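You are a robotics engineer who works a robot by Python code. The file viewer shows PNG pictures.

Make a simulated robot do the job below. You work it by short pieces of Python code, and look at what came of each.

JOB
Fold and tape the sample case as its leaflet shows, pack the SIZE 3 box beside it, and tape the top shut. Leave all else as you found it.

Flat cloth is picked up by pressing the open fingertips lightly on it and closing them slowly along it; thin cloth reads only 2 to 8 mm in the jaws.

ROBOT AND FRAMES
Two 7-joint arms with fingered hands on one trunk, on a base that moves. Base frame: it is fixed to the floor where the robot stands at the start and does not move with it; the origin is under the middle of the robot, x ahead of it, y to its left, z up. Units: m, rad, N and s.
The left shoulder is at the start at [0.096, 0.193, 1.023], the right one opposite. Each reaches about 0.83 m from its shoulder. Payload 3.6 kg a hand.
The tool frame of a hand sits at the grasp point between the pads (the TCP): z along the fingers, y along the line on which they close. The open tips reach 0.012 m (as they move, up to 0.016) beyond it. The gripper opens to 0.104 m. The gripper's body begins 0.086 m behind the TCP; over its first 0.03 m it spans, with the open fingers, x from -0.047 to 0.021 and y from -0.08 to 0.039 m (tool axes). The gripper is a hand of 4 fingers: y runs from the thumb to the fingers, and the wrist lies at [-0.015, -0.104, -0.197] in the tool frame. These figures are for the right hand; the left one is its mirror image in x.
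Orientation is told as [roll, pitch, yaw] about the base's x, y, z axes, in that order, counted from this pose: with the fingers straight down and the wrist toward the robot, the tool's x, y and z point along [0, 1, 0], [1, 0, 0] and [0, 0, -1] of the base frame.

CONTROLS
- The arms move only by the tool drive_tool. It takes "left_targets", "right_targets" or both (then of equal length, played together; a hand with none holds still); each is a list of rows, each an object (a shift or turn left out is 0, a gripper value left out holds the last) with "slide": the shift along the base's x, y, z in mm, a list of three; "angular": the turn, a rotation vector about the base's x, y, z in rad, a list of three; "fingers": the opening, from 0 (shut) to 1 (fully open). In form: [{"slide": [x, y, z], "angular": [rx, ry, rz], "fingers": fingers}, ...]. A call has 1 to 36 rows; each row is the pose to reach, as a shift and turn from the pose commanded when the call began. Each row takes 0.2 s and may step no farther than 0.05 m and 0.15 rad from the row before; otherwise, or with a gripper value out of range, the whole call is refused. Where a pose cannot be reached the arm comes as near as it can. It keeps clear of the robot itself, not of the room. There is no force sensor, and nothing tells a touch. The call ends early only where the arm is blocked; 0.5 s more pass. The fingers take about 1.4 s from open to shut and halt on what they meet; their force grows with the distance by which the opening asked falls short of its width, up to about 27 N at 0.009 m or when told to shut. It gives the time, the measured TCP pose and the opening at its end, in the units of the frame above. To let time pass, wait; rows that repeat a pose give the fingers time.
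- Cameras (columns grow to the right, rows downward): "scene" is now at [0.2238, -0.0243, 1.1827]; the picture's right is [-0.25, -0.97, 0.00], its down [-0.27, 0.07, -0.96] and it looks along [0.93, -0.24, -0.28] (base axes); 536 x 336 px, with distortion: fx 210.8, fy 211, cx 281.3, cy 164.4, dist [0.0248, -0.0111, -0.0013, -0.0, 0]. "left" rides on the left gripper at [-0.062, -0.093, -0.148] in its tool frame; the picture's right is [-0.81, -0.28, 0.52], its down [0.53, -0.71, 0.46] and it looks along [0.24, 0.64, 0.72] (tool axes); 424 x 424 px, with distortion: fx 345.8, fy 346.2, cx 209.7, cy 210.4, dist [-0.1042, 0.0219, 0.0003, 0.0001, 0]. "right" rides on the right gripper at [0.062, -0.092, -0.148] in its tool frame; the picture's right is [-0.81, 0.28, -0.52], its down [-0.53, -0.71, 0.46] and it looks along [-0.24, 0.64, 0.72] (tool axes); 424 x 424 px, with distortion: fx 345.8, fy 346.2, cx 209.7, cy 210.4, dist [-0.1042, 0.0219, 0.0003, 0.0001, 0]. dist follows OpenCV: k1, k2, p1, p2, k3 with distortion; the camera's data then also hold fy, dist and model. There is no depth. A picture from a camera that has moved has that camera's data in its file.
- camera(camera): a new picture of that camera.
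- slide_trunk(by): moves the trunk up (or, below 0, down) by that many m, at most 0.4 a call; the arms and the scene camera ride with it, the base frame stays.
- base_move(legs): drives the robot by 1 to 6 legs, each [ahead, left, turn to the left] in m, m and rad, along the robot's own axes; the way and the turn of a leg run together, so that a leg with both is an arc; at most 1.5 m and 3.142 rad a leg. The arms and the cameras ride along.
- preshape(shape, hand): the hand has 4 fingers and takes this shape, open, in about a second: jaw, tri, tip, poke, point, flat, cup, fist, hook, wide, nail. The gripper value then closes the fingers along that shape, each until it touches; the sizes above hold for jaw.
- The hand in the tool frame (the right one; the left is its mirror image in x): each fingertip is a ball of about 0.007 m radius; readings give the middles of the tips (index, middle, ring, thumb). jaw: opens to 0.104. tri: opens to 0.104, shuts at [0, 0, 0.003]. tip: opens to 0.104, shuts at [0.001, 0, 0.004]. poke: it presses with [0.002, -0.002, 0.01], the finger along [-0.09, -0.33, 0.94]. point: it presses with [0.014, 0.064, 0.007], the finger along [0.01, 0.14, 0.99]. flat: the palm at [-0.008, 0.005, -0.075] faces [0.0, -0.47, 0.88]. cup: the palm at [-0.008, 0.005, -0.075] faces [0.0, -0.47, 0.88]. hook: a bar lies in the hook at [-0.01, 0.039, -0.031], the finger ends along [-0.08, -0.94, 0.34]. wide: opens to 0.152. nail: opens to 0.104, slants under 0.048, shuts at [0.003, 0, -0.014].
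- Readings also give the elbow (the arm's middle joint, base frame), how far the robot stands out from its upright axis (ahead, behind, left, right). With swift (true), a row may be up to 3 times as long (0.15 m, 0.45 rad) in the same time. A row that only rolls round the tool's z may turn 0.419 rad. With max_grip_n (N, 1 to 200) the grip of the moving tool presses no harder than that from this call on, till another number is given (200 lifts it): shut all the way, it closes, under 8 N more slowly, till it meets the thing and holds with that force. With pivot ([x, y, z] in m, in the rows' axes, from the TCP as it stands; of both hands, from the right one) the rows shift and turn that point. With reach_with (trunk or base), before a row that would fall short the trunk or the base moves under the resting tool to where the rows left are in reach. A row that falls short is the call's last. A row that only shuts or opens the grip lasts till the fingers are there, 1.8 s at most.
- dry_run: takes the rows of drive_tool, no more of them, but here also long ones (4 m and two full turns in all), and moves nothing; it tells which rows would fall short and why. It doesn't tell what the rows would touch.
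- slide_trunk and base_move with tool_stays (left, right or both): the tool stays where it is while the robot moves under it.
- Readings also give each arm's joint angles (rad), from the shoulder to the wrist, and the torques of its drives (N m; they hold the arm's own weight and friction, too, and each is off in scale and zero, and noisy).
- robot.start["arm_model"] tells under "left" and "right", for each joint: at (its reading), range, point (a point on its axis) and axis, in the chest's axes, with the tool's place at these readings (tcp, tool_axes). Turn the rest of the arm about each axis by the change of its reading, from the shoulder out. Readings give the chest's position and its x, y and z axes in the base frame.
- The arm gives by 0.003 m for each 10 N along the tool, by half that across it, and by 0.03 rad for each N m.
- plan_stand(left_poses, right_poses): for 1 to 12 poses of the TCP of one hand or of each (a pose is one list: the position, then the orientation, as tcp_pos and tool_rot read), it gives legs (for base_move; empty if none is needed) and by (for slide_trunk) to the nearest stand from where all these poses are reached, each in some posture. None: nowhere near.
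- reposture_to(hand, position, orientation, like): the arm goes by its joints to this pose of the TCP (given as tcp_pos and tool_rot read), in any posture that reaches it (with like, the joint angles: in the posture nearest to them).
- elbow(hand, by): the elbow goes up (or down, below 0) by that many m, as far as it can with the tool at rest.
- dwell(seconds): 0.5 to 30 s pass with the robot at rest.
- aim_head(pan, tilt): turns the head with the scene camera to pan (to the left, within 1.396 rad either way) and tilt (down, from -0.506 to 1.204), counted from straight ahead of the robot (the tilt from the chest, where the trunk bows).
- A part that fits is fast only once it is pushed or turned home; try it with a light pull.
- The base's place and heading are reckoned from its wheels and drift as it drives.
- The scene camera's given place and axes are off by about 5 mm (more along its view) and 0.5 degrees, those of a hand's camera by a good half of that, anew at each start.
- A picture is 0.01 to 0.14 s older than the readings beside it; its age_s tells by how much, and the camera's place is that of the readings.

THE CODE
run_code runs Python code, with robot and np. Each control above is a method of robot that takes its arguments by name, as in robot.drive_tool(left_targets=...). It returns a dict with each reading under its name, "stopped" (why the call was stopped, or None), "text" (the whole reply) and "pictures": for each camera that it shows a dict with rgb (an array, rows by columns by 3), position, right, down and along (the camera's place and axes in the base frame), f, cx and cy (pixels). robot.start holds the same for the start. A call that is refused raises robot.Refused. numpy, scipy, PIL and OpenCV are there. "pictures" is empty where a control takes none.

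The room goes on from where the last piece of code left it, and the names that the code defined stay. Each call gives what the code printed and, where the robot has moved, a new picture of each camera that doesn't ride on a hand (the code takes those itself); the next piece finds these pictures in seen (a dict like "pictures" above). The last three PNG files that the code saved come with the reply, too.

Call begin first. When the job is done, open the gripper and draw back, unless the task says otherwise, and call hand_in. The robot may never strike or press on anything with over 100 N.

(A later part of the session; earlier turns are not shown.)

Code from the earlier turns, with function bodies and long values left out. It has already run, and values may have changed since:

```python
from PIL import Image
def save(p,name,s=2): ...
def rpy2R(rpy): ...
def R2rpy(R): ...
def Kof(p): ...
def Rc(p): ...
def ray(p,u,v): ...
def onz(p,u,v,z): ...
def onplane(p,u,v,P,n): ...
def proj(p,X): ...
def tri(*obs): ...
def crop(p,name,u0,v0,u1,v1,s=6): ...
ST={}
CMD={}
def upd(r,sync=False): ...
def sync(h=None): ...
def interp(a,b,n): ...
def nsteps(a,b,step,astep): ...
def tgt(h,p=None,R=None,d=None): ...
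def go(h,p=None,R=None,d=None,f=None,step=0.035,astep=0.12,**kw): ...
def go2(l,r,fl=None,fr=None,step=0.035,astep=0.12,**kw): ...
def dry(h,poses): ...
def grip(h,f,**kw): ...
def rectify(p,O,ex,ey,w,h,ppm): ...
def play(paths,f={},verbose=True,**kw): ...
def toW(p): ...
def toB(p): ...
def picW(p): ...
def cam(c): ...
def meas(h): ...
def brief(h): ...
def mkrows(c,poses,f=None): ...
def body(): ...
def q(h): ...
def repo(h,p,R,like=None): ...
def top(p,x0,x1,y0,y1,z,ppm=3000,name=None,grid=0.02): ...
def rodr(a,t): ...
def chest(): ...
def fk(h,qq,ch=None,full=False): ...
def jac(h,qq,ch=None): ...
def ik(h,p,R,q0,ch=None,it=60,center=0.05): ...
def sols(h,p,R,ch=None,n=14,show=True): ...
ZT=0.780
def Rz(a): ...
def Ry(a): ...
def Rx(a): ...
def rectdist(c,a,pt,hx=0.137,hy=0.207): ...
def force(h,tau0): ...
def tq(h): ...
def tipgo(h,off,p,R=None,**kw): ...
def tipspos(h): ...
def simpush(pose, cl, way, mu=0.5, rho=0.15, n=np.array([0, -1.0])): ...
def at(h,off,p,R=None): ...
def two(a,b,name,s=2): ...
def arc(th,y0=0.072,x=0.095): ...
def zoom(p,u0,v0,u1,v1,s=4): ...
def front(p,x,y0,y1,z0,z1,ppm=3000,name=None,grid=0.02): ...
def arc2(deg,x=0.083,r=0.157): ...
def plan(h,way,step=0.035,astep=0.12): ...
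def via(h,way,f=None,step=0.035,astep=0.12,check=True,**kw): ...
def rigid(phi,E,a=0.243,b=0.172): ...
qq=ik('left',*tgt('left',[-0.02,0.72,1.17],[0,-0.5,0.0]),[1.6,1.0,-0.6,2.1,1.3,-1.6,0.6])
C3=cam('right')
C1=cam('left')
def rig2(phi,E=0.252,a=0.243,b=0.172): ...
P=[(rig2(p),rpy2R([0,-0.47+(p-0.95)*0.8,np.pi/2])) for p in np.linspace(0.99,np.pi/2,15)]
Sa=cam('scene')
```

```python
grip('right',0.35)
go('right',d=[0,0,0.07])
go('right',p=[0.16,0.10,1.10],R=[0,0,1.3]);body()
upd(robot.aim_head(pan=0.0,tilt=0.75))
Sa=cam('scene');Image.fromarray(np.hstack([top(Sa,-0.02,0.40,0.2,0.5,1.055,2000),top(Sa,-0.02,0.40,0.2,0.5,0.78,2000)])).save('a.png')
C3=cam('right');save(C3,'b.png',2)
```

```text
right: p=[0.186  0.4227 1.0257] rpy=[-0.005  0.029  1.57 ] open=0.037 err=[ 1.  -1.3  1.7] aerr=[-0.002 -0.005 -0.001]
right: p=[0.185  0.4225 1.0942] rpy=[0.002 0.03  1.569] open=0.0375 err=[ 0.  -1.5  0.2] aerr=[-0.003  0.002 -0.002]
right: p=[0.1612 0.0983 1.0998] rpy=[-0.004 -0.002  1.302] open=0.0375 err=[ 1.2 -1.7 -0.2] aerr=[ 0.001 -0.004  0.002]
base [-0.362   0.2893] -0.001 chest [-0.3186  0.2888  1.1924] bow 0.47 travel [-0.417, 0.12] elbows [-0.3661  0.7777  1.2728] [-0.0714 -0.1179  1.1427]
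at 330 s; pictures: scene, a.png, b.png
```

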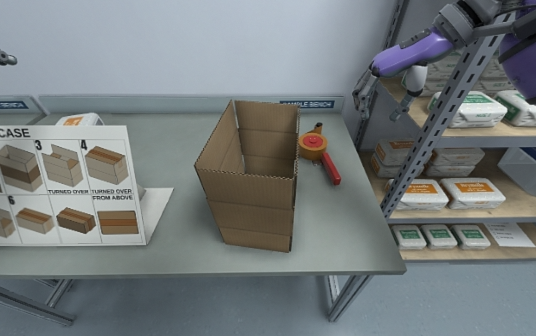

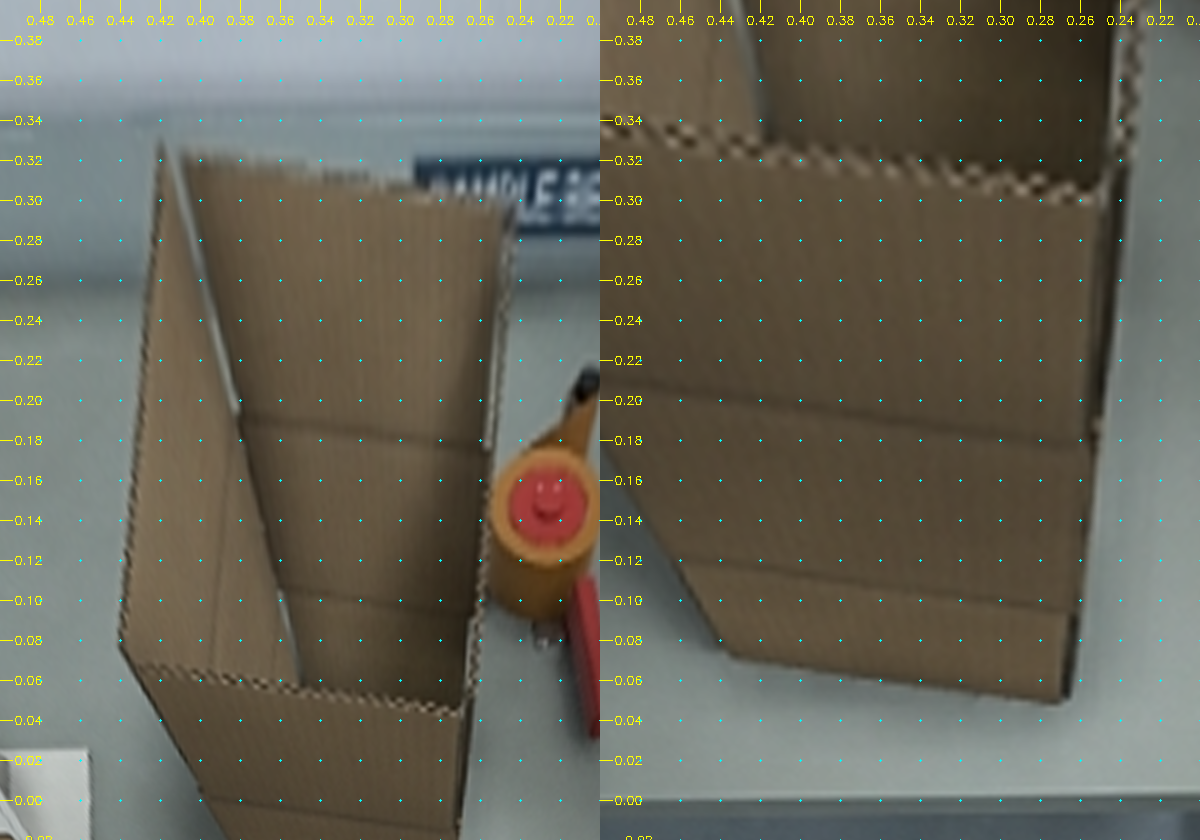

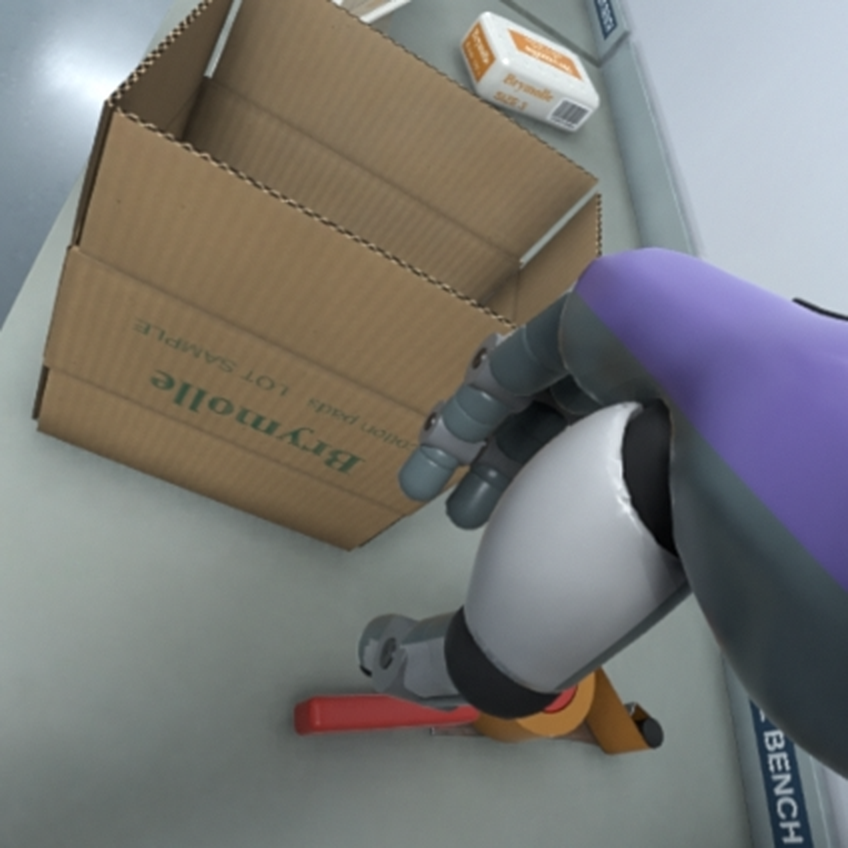

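```python
save(Sa,'a.png',3)
print('NRtop',tri((C3,120/2,108/2),(Sa,297.5,174)),'NRhinge',tri((C3,73/2,246/2),(Sa,295,209)),'FLtop',tri((C3,598/2,180/2),(Sa,232,99)))
print(onz(C3,39/2,430/2,ZT),onz(C3,350/2,549/2,ZT))
for u,v in[(120,108),(516,328),(598,180),(108,103),(226,0)]:print(onz(C3,u/2,v/2,1.055))
r=upd(robot.slide_trunk(by=0.10),True);body()
r=upd(robot.base_move(legs=[[0.05,0.04,-0.05]]),True);body()
upd(robot.preshape(shape='poke',hand='right'));upd(robot.preshape(shape='poke',hand='left'));print(ST['left_fingertips'],ST['right_fingertips'],brief('left'),brief('right'))
```

```text
NRtop (array([0.0461, 0.2607, 1.0612]), [0.0023, 0.0023]) NRhinge (array([0.0412, 0.2615, 0.9734]), [0.0013, 0.0013]) FLtop (array([0.3102, 0.412 , 1.0606]), [0.0029, 0.0029])
[0.0451 0.2611 0.78  ] [0.2863 0.2409 0.78  ]
[0.0438 0.2655 1.055 ]
[0.2363 0.2467 1.055 ]
[0.3128 0.4174 1.055 ]
[0.0391 0.2651 1.055 ]
[0.0615 0.3777 1.055 ]
base [-0.362   0.2894] -0.001 chest [-0.3652  0.288   1.2997] bow 0.21 travel [-0.517, 0.02] elbows [-0.3578  0.7869  1.3493] [-0.0877 -0.0646  1.2346]
base [-0.3184  0.3261] -0.046 chest [-0.3161  0.326   1.2997] bow 0.21 travel [-0.516, 0.02] elbows [-0.2885  0.8291  1.3443] [-0.0533 -0.0458  1.2395]
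[[-0.0022, 0.004, 0.0048], [0.0086, -0.0029, -0.0443], [0.0251, -0.0064, -0.0498], [-0.0121, 0.0013, -0.0393]] [[0.0021, 0.0003, 0.0026], [-0.0092, -0.0041, -0.0466], [-0.025, -0.006, -0.0552], [0.0058, -0.0034, -0.0411]] left: p=[0.1771 0.7353 1.2704] rpy=[ 0.004 -0.501 -0.051] open=0.0001 err=[1.7 1.2 1.6] aerr=[0. 0. 0.] right: p=[0.2019 0.1119 1.2001] rpy=[-0.002 -0.002  1.254] open=0.0 err=[ 1.2  1.  -1. ] aerr=[0. 0. 0.]
at 339 s; pictures: scene, a.png
```

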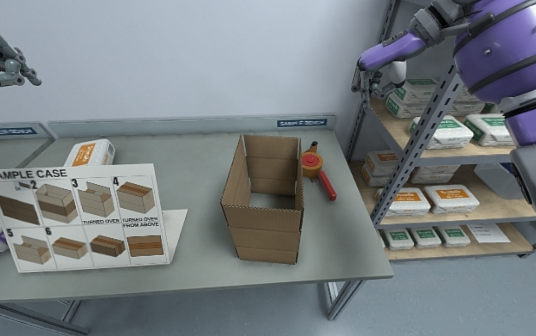

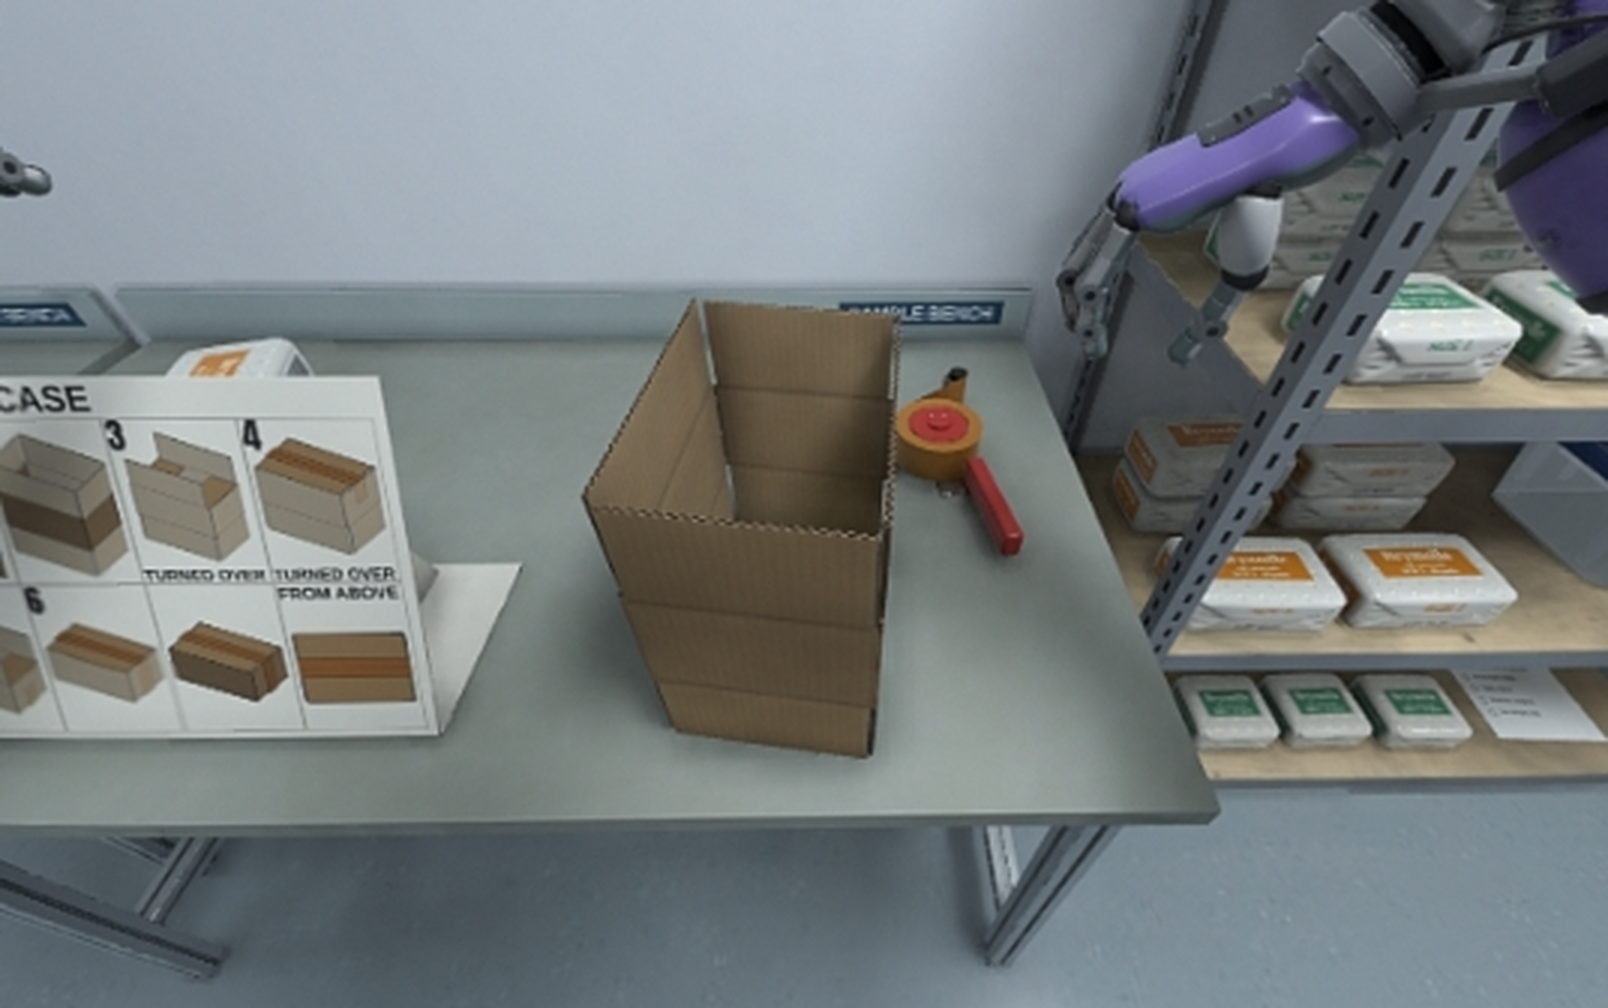

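```python
PK={'left':np.array([-0.002,0.002,0.0035]),'right':np.array([0.002,0.0003,0.0026])}
Hn=np.array([0.056,0.348,0.973]);Hf=np.array([0.3005,0.3265,0.973]);e1=(Hf-Hn)/np.linalg.norm(Hf-Hn);up=np.array([0,0,1.])
def fl(H,inw,deg,r=0.065,o=0.0105):
    s,c=np.sin(np.radians(deg)),np.cos(np.radians(deg));return H+r*(s*inw+c*up)+o*(-c*inw+s*up)
pl=fl(Hn,e1,0)-0.015*e1;pr=fl(Hf,-e1,0)+0.015*e1
Rl=rpy2R([0,0.1,-1.45]);Rr_=rpy2R([0,0.05,1.0])
a=at('left',PK['left'],pl,Rl);b=at('right',PK['right'],pr,Rr_)
sols('left',*a);sols('right',*b)
via('left',[([0.08,0.55,1.17],[0,-0.1,-0.9]),(a[0]+[0,0,0.07],Rl),a]);q('left')
via('right',[(b[0]+[-0.03,-0.05,0.08],Rr_),(b[0]+[0,0,0.05],Rr_),b]);q('right');body()
Sa=cam('scene');save(Sa,'a.png',2)
C3=cam('right');C1=cam('left');two(C1,C3,'b.png',1.6)
```

```text
[ 1.09  0.68 -0.93  2.15  1.3  -1.44 -0.17] 0.36 elbow [-0.07  0.69  1.15]
[ 1.66  0.82 -1.6   2.15  1.49 -0.98 -0.08] 0.36 elbow [-0.05  0.71  1.27]
[ 2.29  0.61 -2.35  2.15 -1.35  0.43  3.  ] 0.0 elbow [-0.04  0.67  1.41]
none
left: p=[0.0331 0.3543 1.0411] rpy=[ 0.001  0.097 -1.448] open=0.0001 err=[ 0.7  2.2 -0.6] aerr=[-0.003 -0.001  0.002]
left [1.114, 0.7, -0.951, 2.15, 1.311, -1.41, -0.166] [13.85, 3.29, 5.17, 1.32, 0.21, 0.82, -0.14]
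DRY: right hand would fall short: row 9, 10 (row 9: the arm is stretched; short by 0.025 m and 0.0 rad; the last pose is in reach with the trunk moved by -0.05 m; with reach_with the robot looks for a place from which the rows are in reach)
right fingertips at the last pose, as now bent (base frame): [[1.156, -0.335, 1.037], [1.164, -0.343, 1.087], [1.175, -0.355, 1.095], [1.153, -0.333, 1.081]]
right [1.466, 0.6, -0.583, 1.292, 1.513, -1.77, -0.719] [16.44, 2.26, 4.91, 2.77, 0.31, 0.58, -0.02]
base [-0.3182  0.3262] -0.046 chest [-0.3161  0.3261  1.2986] bow 0.21 travel [-0.516, 0.02] elbows [-0.0674  0.6892  1.1505] [-0.0533 -0.0458  1.2395]
at 343 s; pictures: scene, a.png, b.png
```

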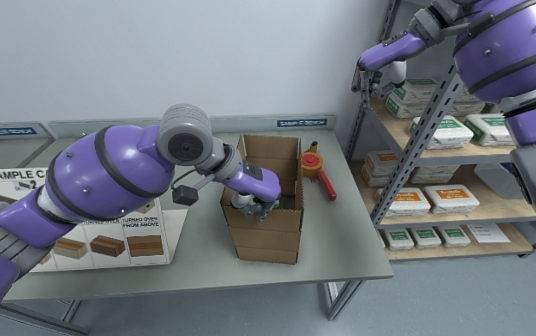

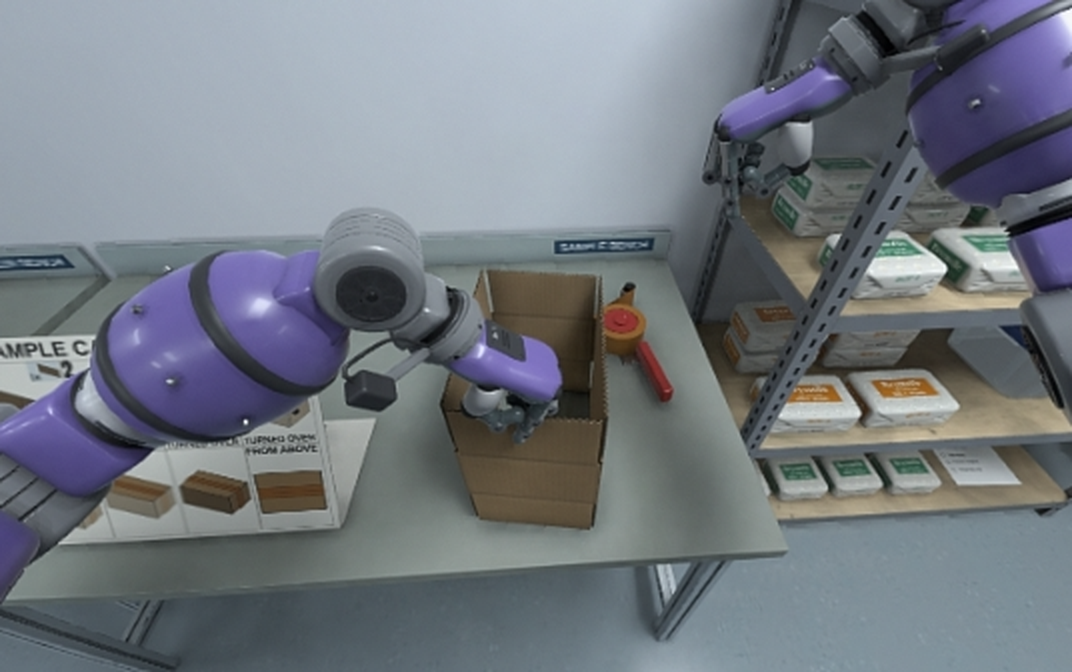

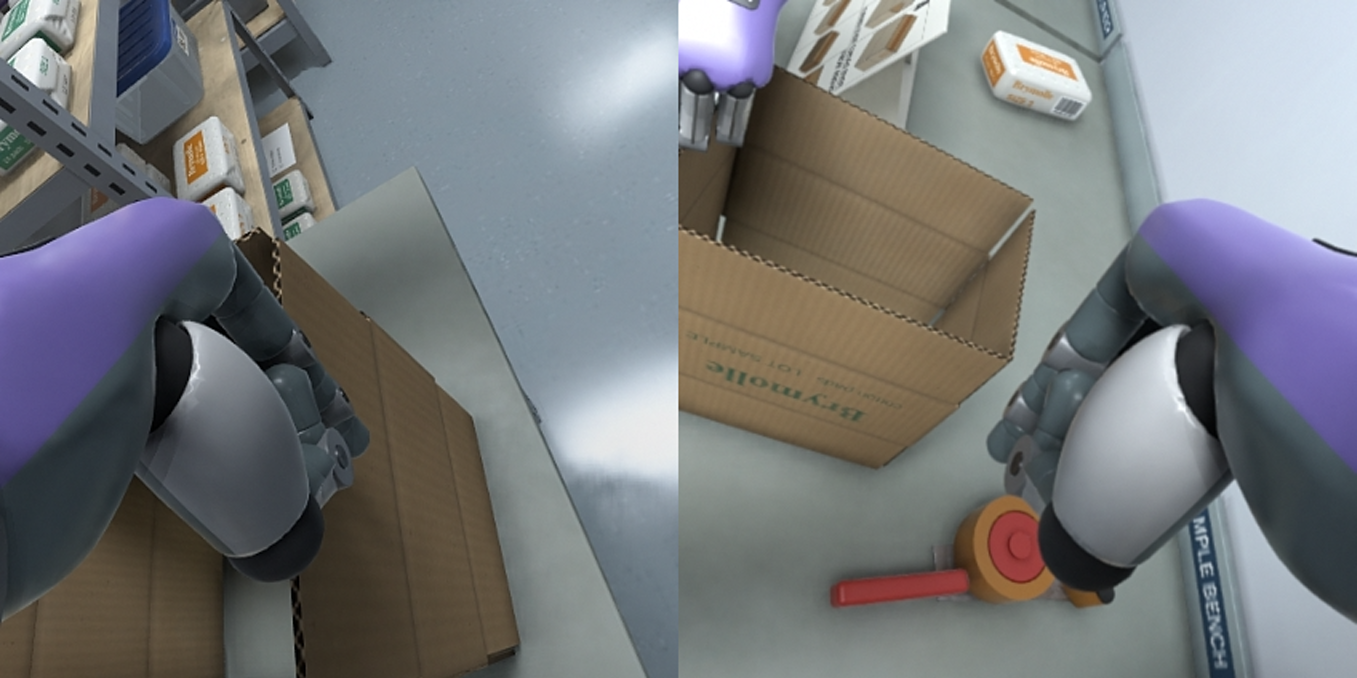

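```python
r=upd(robot.slide_trunk(by=-0.07,tool_stays='left'));sync('right');body();print(brief('left'))
Rr_=rpy2R([0,0.0,0.95]);b=at('right',PK['right'],pr,Rr_)
via('right',[(b[0]+[-0.03,-0.06,0.07],Rr_),(b[0]+[0,0,0.04],Rr_),b]);q('right');body()
Sa=cam('scene');save(Sa,'a.png',2)
C3=cam('right');C1=cam('left');two(C1,C3,'b.png',1.6)
```

```text
base [-0.3182  0.3262] -0.046 chest [-0.2788  0.3236  1.2258] bow 0.41 travel [-0.446, 0.09] elbows [-0.0119  0.6811  1.0976] [-0.0247 -0.0471  1.1362]
left: p=[0.0341 0.3527 1.0426] rpy=[ 0.001  0.097 -1.446] open=0.0001 err=[1.7 0.6 0.9] aerr=[-0.003 -0.001  0.004]
right: p=[0.3263 0.3216 1.0411] rpy=[0.001 0.    0.954] open=0.0 err=[-1.  -1.2  0.5] aerr=[0.001 0.001 0.004]
right [1.682, 0.113, -0.784, 0.995, 1.098, -1.367, -0.368] [18.44, 0.12, 4.42, 3.83, 0.06, 0.6, -0.02]
base [-0.3182  0.3262] -0.046 chest [-0.2761  0.3238  1.2244] bow 0.41 travel [-0.446, 0.09] elbows [-0.0104  0.679   1.0942] [0.0351 0.1044 1.1427]
at 348 s; pictures: scene, a.png, b.png
```

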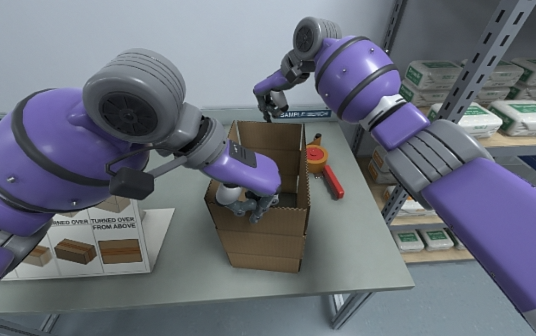

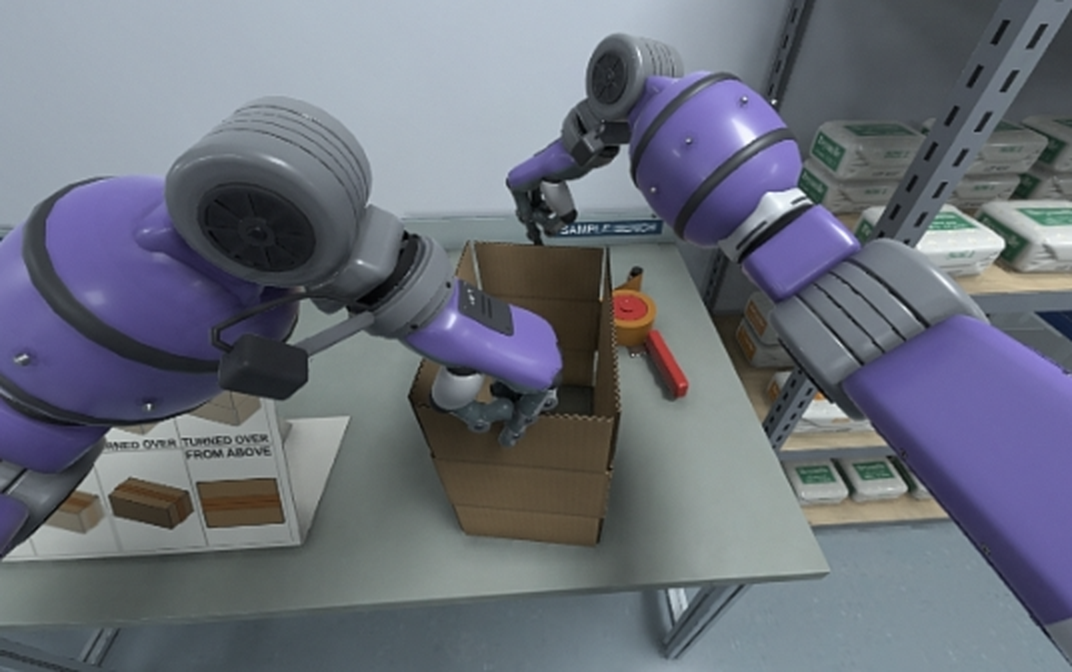

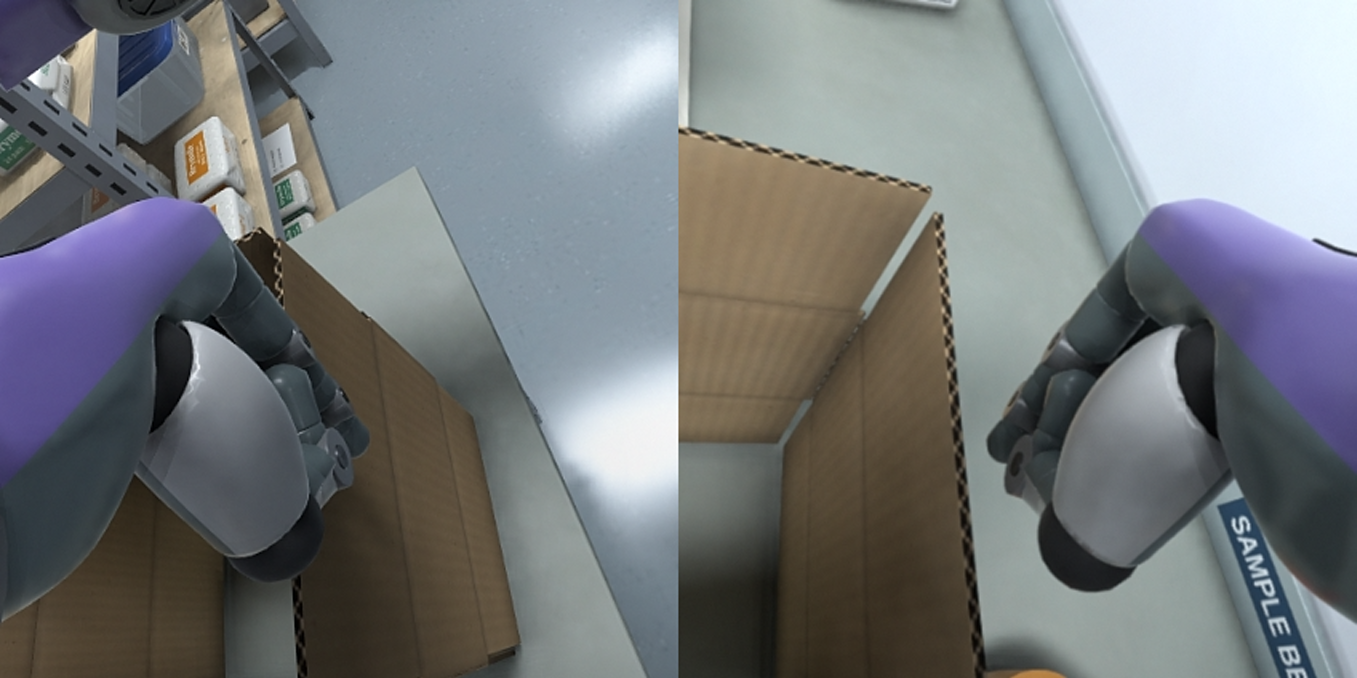

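```python
print(onz(C3,(938-678.4)/1.6,213/1.6,1.058),onz(C3,(982-678.4)/1.6,670/1.6,1.058),onz(C1,277/1.6,240/1.6,1.058),onz(C1,299/1.6,670/1.6,1.058))
degs=np.arange(-8,71,6.)
PL=[at('left',PK['left'],fl(Hn,e1,d,0.069),Rl) for d in degs]
PR=[at('right',PK['right'],fl(Hf,-e1,d,0.069),[0,0,0.95+0.5*min(1,(d+8)/60)]) for d in degs]
t=robot.dry_run(left_targets=mkrows(CMD['left'],PL),right_targets=mkrows(CMD['right'],PR))['text'];print(t)
if t.startswith('every row'):
    play({'left':PL,'right':PR})
Sa=cam('scene');save(Sa,'a.png',2)
C3=cam('right');C1=cam('left');two(C1,C3,'b.png',1.6)
```

```text
[0.3094 0.4014 1.058 ] [0.2909 0.2635 1.058 ] [0.0324 0.2742 1.058 ] [0.0549 0.4171 1.058 ]
every row is in reach
left fingertips at the last pose, as now bent (base frame): [[0.951, -0.297, 1.008], [0.962, -0.296, 1.059], [0.977, -0.294, 1.067], [0.947, -0.297, 1.053]]
right fingertips at the last pose, as now bent (base frame): [[1.07, -0.321, 1.007], [1.08, -0.327, 1.057], [1.095, -0.333, 1.065], [1.066, -0.323, 1.051]]
left: p=[0.1193 0.3466 1.0119] rpy=[-0.001  0.097 -1.446] open=0.0001 err=[0.5 2.1 1.8] aerr=[-0.003  0.001  0.004]
right: p=[0.2412 0.3314 1.0117] rpy=[0.    0.001 1.447] open=0.0 err=[-0.3  0.   2.6] aerr=[-0.001  0.    -0.003]
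at 352 s; pictures: scene, a.png, b.png
```

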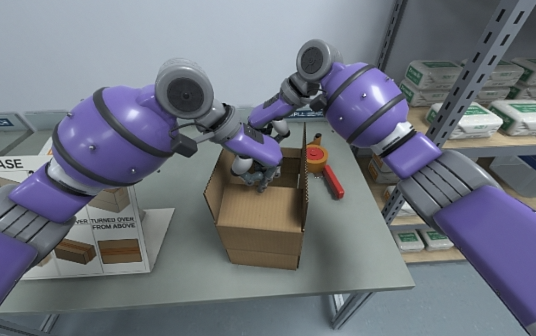

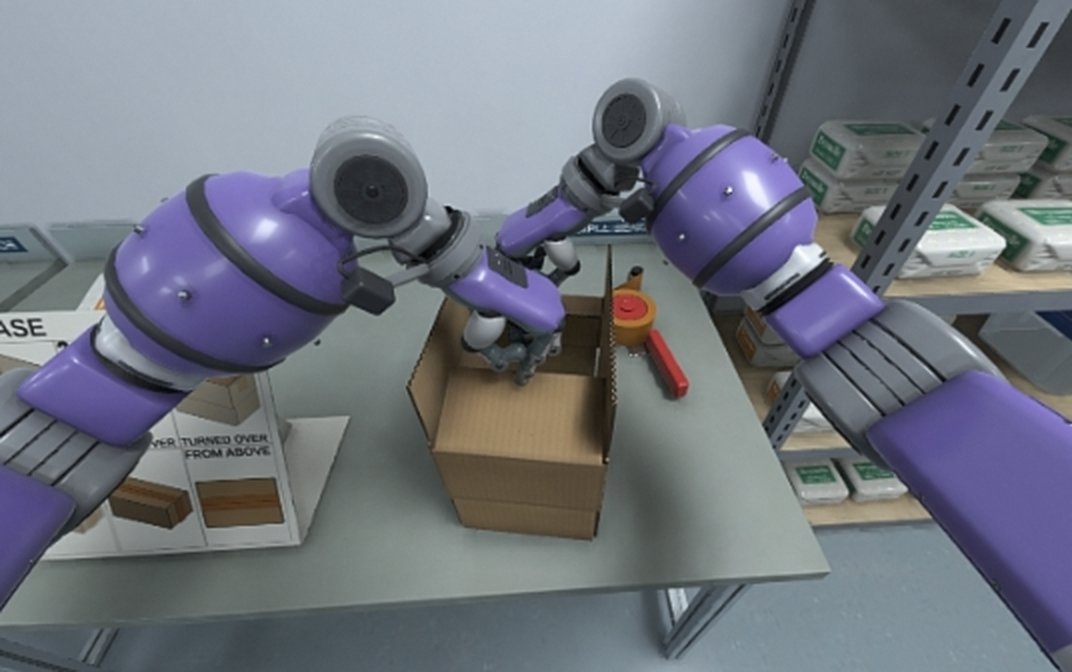

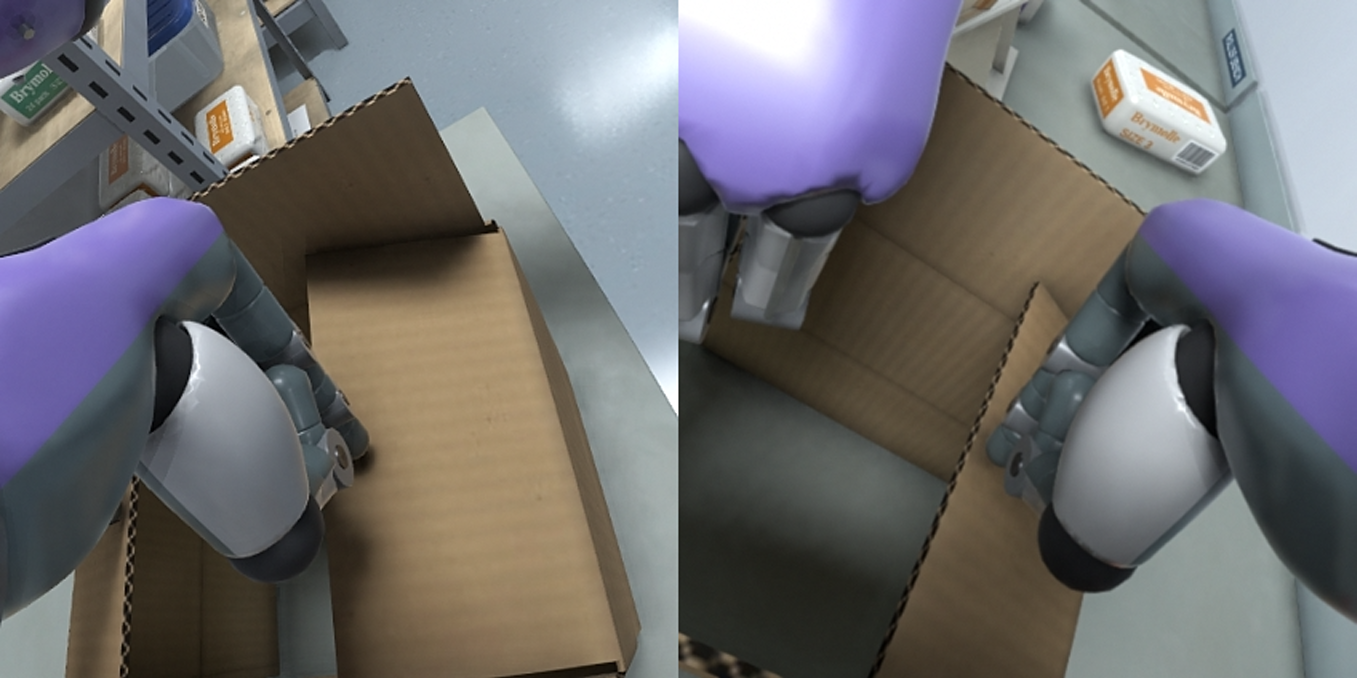

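```python
Hn=Hn+[0.004,0,0];Hf=Hf+[0.004,0,0];e2=np.array([-e1[1],e1[0],0])
degs=np.arange(74,119,4.)
PL=[at('left',PK['left'],fl(Hn,e1,d,0.069-0.008*(d-70)/48)-e2*0.008*(d-70)/48,Rl) for d in degs]
PR=[at('right',PK['right'],fl(Hf,-e1,d,0.069-0.008*(d-70)/48)+e2*0.008*(d-70)/48,[0,0.12*(d-70)/48,1.47]) for d in degs]
t=robot.dry_run(left_targets=mkrows(CMD['left'],PL),right_targets=mkrows(CMD['right'],PR))['text'];print(t)
if t.startswith('every row'):
    play({'left':PL,'right':PR})
    C3=cam('right');C1=cam('left');two(C1,C3,'b.png',1.6)
    go2(tgt('left',d=[0,0,0.06]),tgt('right',d=[0,0,0.06]),step=0.012)
    C3=cam('right');C1=cam('left');two(C1,C3,'c.png',1.6)
```

```text
every row is in reach
left fingertips at the last pose, as now bent (base frame): [[0.951, -0.304, 0.956], [0.962, -0.304, 1.006], [0.978, -0.301, 1.014], [0.947, -0.305, 1.0]]
right fingertips at the last pose, as now bent (base frame): [[1.077, -0.315, 0.955], [1.089, -0.314, 1.004], [1.104, -0.319, 1.012], [1.074, -0.312, 0.998]]
left: p=[0.1218 0.3389 0.9594] rpy=[ 0.004  0.097 -1.447] open=0.0001 err=[2.1 2.2 2.1] aerr=[-0.002 -0.004  0.003]
right: p=[0.2479 0.3396 0.958 ] rpy=[0.005 0.118 1.468] open=0.0 err=[-0.7  0.1  1.7] aerr=[ 0.002  0.005 -0.003]
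left: p=[0.1187 0.3381 1.0186] rpy=[-0.     0.096 -1.447] open=0.0001 err=[-0.9  1.4  1.3] aerr=[-0.004 -0.     0.003]
right: p=[0.2476 0.339  1.0161] rpy=[0.002 0.116 1.467] open=0.0 err=[-1.  -0.4 -0.2] aerr=[ 0.004  0.002 -0.003]
at 356 s; pictures: scene, b.png, c.png
```

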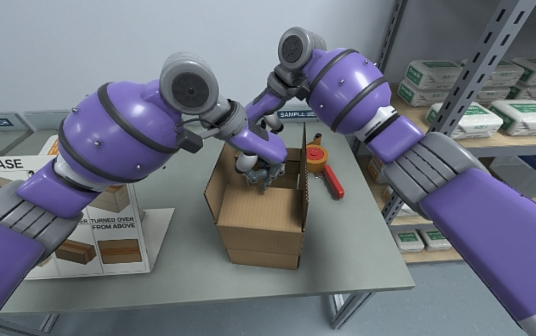

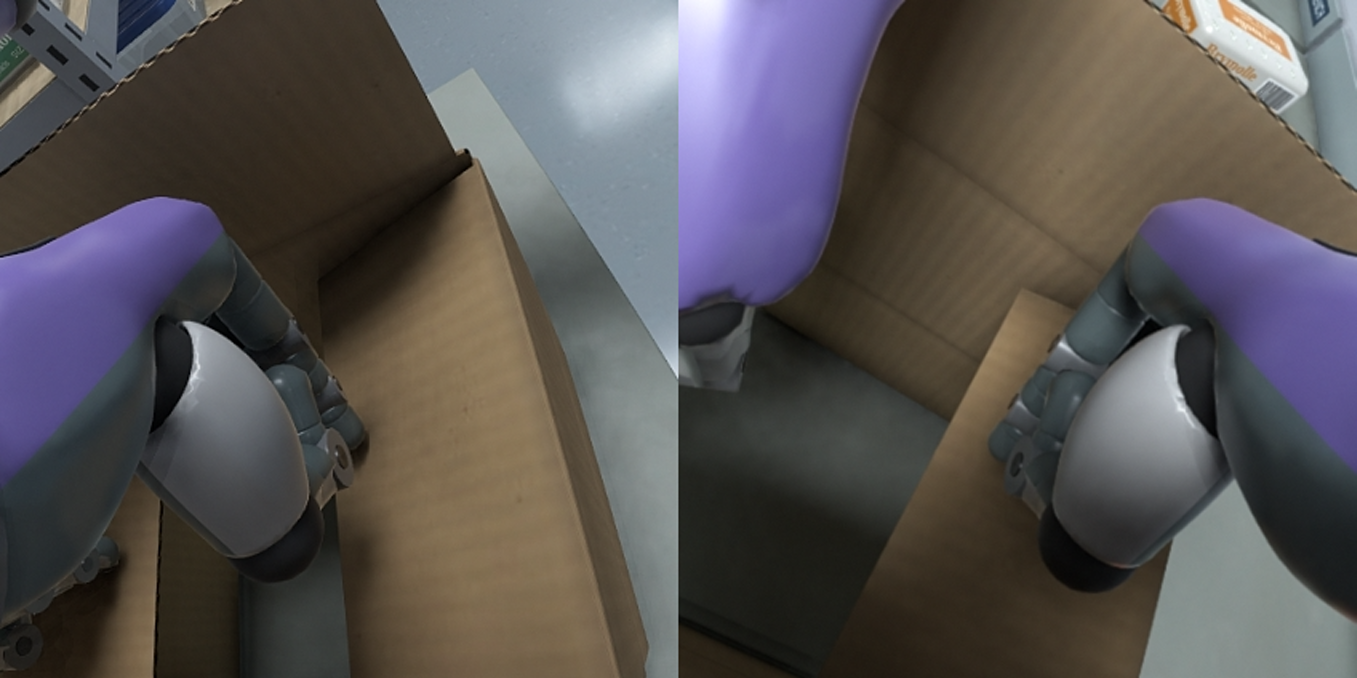

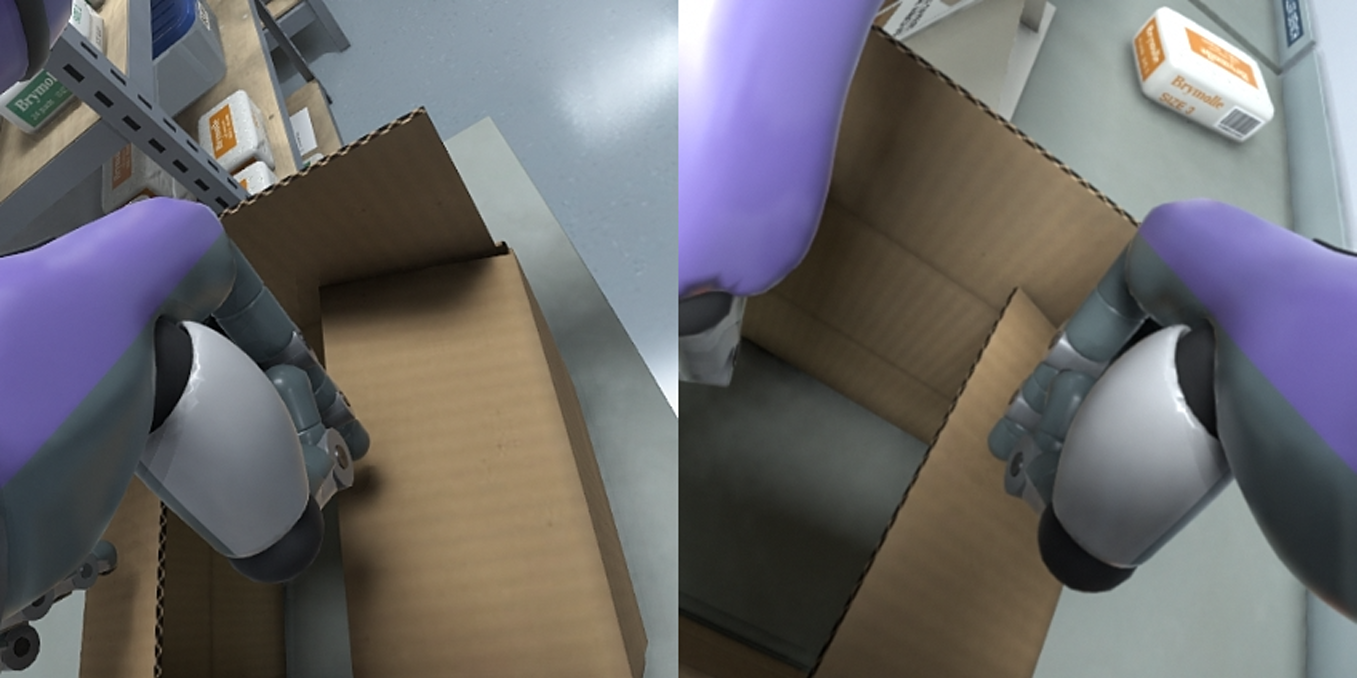

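```python
nW=np.array([0.087,0.996,0])
A=onplane(C1,320/1.6,287/1.6,[0.047,0.266,0],nW);B=onplane(C1,512/1.6,255/1.6,[0.047,0.266,0],nW);T=onplane(C1,424/1.6,107/1.6,[0.047,0.262,0],nW)
print(A,B,T,np.linalg.norm(A-B),np.degrees(np.arctan2((A-B)[0],(A-B)[2])))
A=onplane(C3,(1017-678.4)/1.6,287/1.6,[0.316,0.407,0],nW);print(A)
```

```text
[0.1197 0.2597 0.9987] [0.0425 0.2664 0.9626] [0.0469 0.262  1.0544] 0.08541063322508155 64.92164203408484
[0.2408 0.4136 0.997 ]
at 356 s; pictures: none, as the robot has not moved
```

```python
Hn=np.array([0.058,0.347,0.970]);Hf=np.array([0.3045,0.327,0.970])
via('left',[(CMD['left'][0]+[-0.01,0,0.07],Rl),([0.03,0.46,1.12],Rl)])
Rr2=rpy2R([-0.3,0.3,1.47])
tipgo('right',PK['right'],Hf-0.054*e1+[0,0,0.04],Rr2);tr=tq('right')
tipgo('right',PK['right'],Hf-0.054*e1+[0,0,-0.046],step=0.008);print(force('right',tr),tipspos('right')[0])
Ca=cam('right')
tipgo('right',PK['right'],Hf-0.054*e1+[0,0,0.05],step=0.012)
Cb=cam('right');two(Ca,Cb,'b.png',1.6)
```

```text
left: p=[0.0309 0.4626 1.1244] rpy=[ 0.     0.098 -1.447] open=0.0001 err=[0.9 2.6 4.4] aerr=[-0.002 -0.     0.003]
right: p=[0.2509 0.3334 1.0139] rpy=[-0.302  0.304  1.469] open=0.0 err=[-1.   1.2  0.9] aerr=[-0.004 -0.001 -0.   ]
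right: p=[0.2502 0.3311 0.9302] rpy=[-0.3    0.301  1.47 ] open=0.0 err=[-1.7 -1.1  3.2] aerr=[-0.001  0.     0.   ]
[-2.6224 -1.6817  6.336 ] [0.2492 0.3291 0.927 ]
right: p=[0.2513 0.3311 1.0244] rpy=[-0.298  0.301  1.47 ] open=0.0 err=[-0.6 -1.1  1.4] aerr=[-0.001  0.002 -0.001]
at 364 s; pictures: scene, b.png
```

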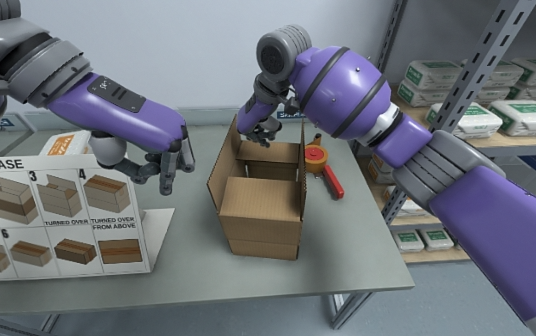

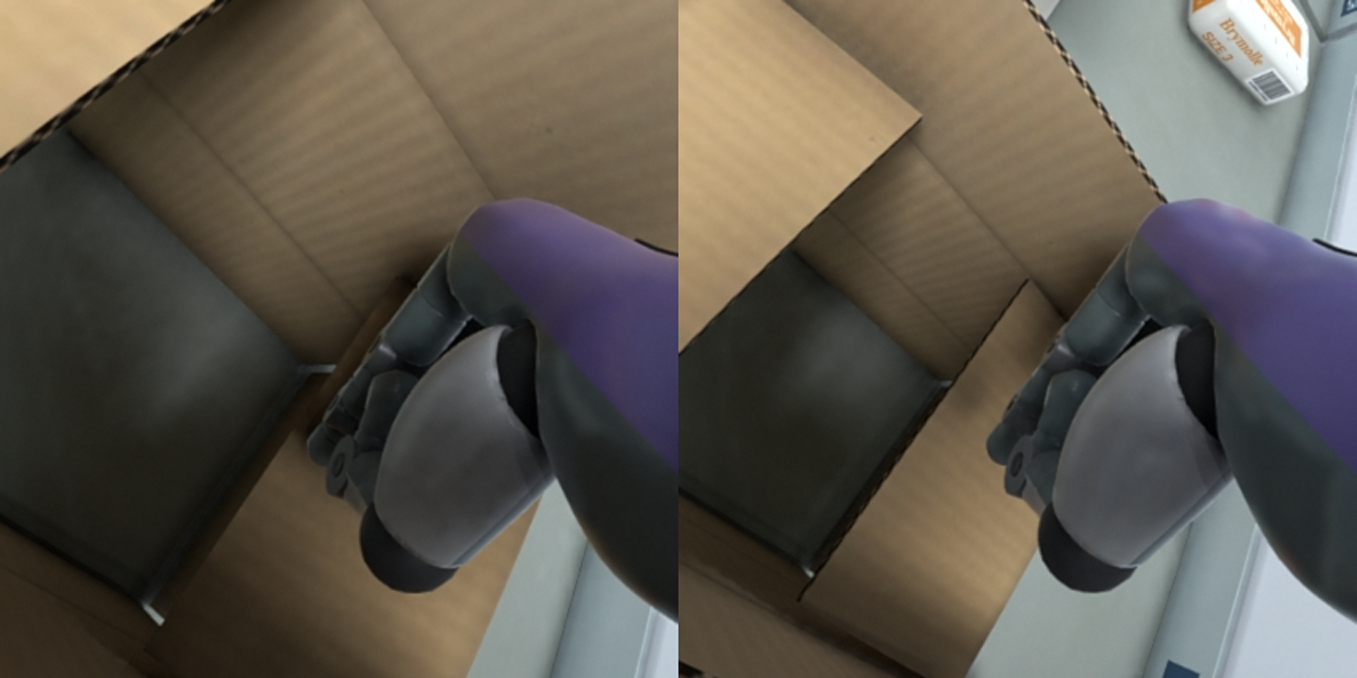

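```python
Sa=cam('scene');save(Sa,'a.png',3)
for p,u,v in[(Cb,1028-678.4,281),(Cb,921-678.4,118),(Ca,400,275)]: print(onplane(p,u/1.6,v/1.6,[0.316,0.405,0],nW))
print(onplane(Cb,(801-678.4)/1.6,599/1.6,[0.291,0.247,0],nW))
print(onz(Cb,(1038-678.4)/1.6,553/1.6,0.973),onz(Cb,(967-678.4)/1.6,675/1.6,0.973))
print(onz(Sa,232.5,255,ZT),onz(Sa,298,261,ZT))
```

```text
[0.2556 0.4103 0.979 ]
[0.1724 0.4175 0.999 ]
[0.2565 0.4102 0.9164]
[0.2505 0.2505 0.9429]
[0.331 0.31  0.973] [0.3211 0.2511 0.973 ]
[0.1001 0.436  0.78  ] [0.0759 0.2638 0.78  ]
at 364 s; pictures: a.png
```

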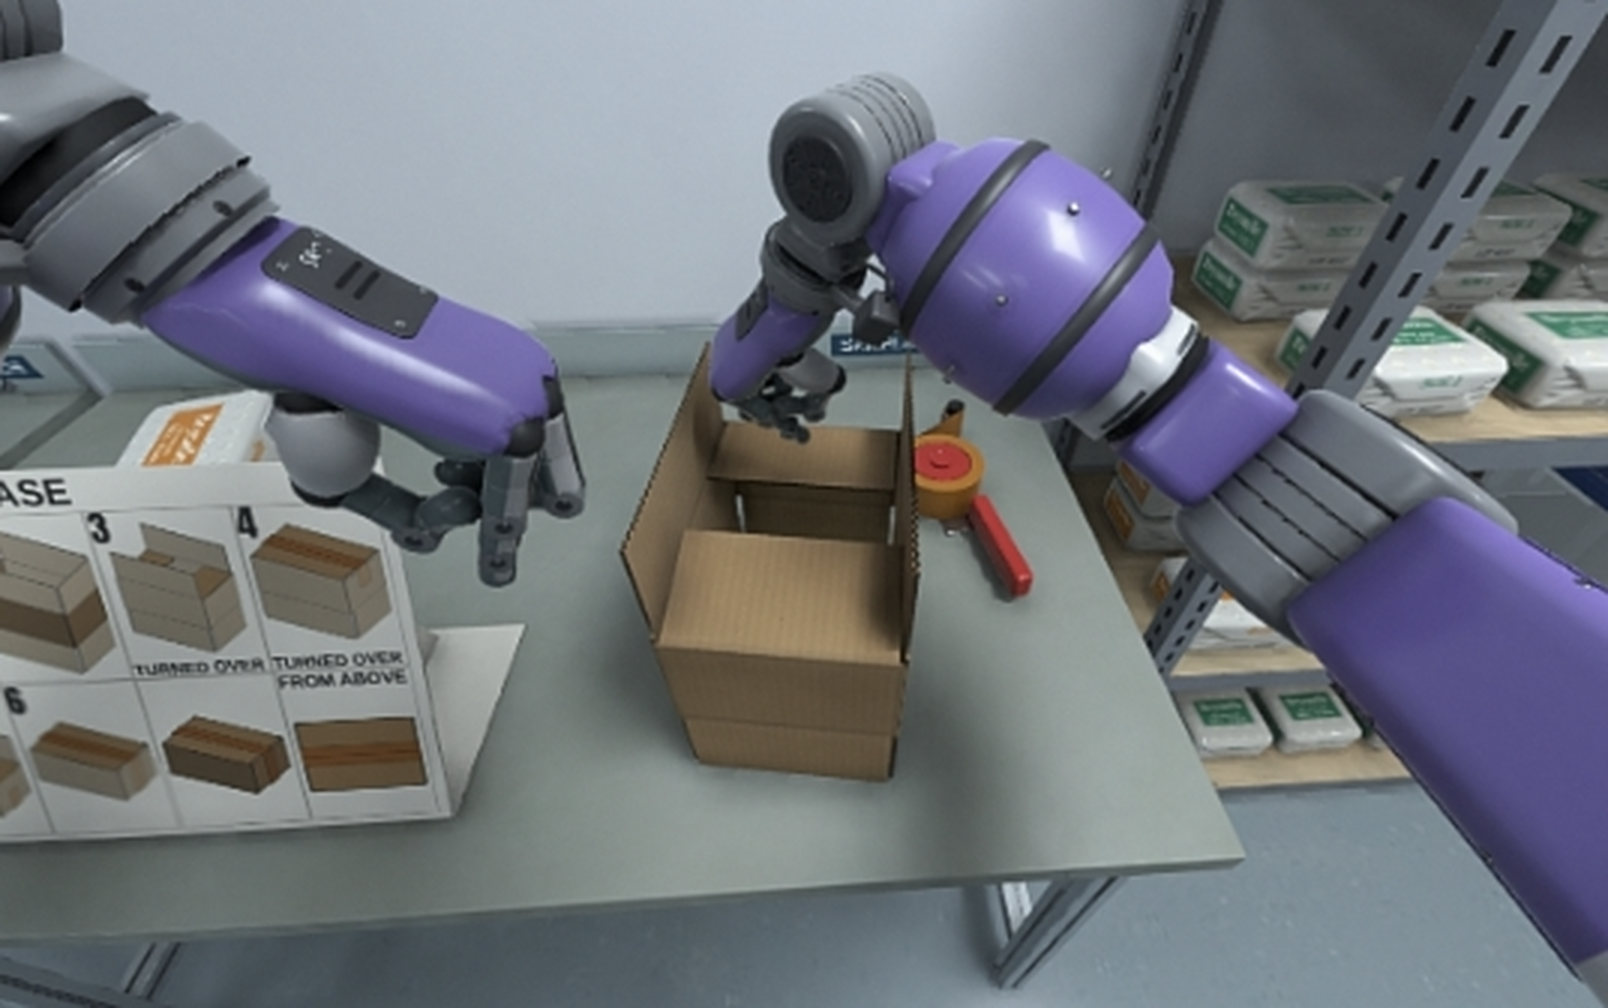

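```python
Hn=np.array([0.086,0.347,0.970]);Hf=np.array([0.331,0.327,0.970])
Rl=rpy2R([0,0.2,-1.55]);Rr2=rpy2R([-0.2,0.2,1.5])
def pls(d): return at('left',PK['left'],fl(Hn,e1,d,0.062)-e2*0.012,Rl)
def prs(d): return at('right',PK['right'],fl(Hf,-e1,d,0.062)+e2*0.012,Rr2)
go('right',*prs(62))
a=pls(55);via('left',[(a[0]+[0,0.03,0.07],Rl),(a[0]+[0,0,0.05],Rl),a])
degs=np.arange(62,139,4.)
PL=[pls(d) for d in degs];PR=[prs(d) for d in degs]
t=robot.dry_run(left_targets=mkrows(CMD['left'],PL),right_targets=mkrows(CMD['right'],PR))['text'];print(t)
if t.startswith('every row'):
    play({'left':PL,'right':PR})
    C3=cam('right');C1=cam('left');two(C1,C3,'b.png',1.6)
    play({'left':PL[::-1][1::2],'right':PR[::-1][1::2]})
    C3=cam('right');C1=cam('left');two(C1,C3,'c.png',1.6)
```

```text
right: p=[0.281  0.342  1.0117] rpy=[-0.194  0.197  1.5  ] open=0.0 err=[-2.9 -1.6  0.4] aerr=[ 0.003  0.006 -0.001]
left: p=[0.1337 0.3346 1.0198] rpy=[ 0.003  0.204 -1.55 ] open=0.0001 err=[2.2 2.2 1.8] aerr=[ 0.004 -0.003 -0.001]
every row is in reach
left fingertips at the last pose, as now bent (base frame): [[0.967, -0.308, 0.933], [0.977, -0.316, 0.983], [0.993, -0.315, 0.992], [0.962, -0.315, 0.977]]
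right fingertips at the last pose, as now bent (base frame): [[1.114, -0.313, 0.931], [1.116, -0.307, 0.982], [1.13, -0.31, 0.994], [1.103, -0.306, 0.973]]
left: p=[0.1377 0.3336 0.9362] rpy=[ 0.005  0.202 -1.547] open=0.0001 err=[1.7 1.5 1.4] aerr=[ 0.002 -0.005  0.002]
right: p=[0.2838 0.3445 0.9359] rpy=[-0.198  0.198  1.498] open=0.0 err=[-0.6  1.   2. ] aerr=[ 0.002  0.002 -0.002]
left: p=[0.1377 0.3334 1.0141] rpy=[ 0.002  0.205 -1.547] open=0.0001 err=[1.2 1.4 1.9] aerr=[ 0.005 -0.002  0.003]
right: p=[0.2837 0.3433 1.0133] rpy=[-0.194  0.198  1.499] open=0.0 err=[-0.2 -0.2  2. ] aerr=[ 0.002  0.006 -0.002]
at 374 s; pictures: scene, b.png, c.png
```

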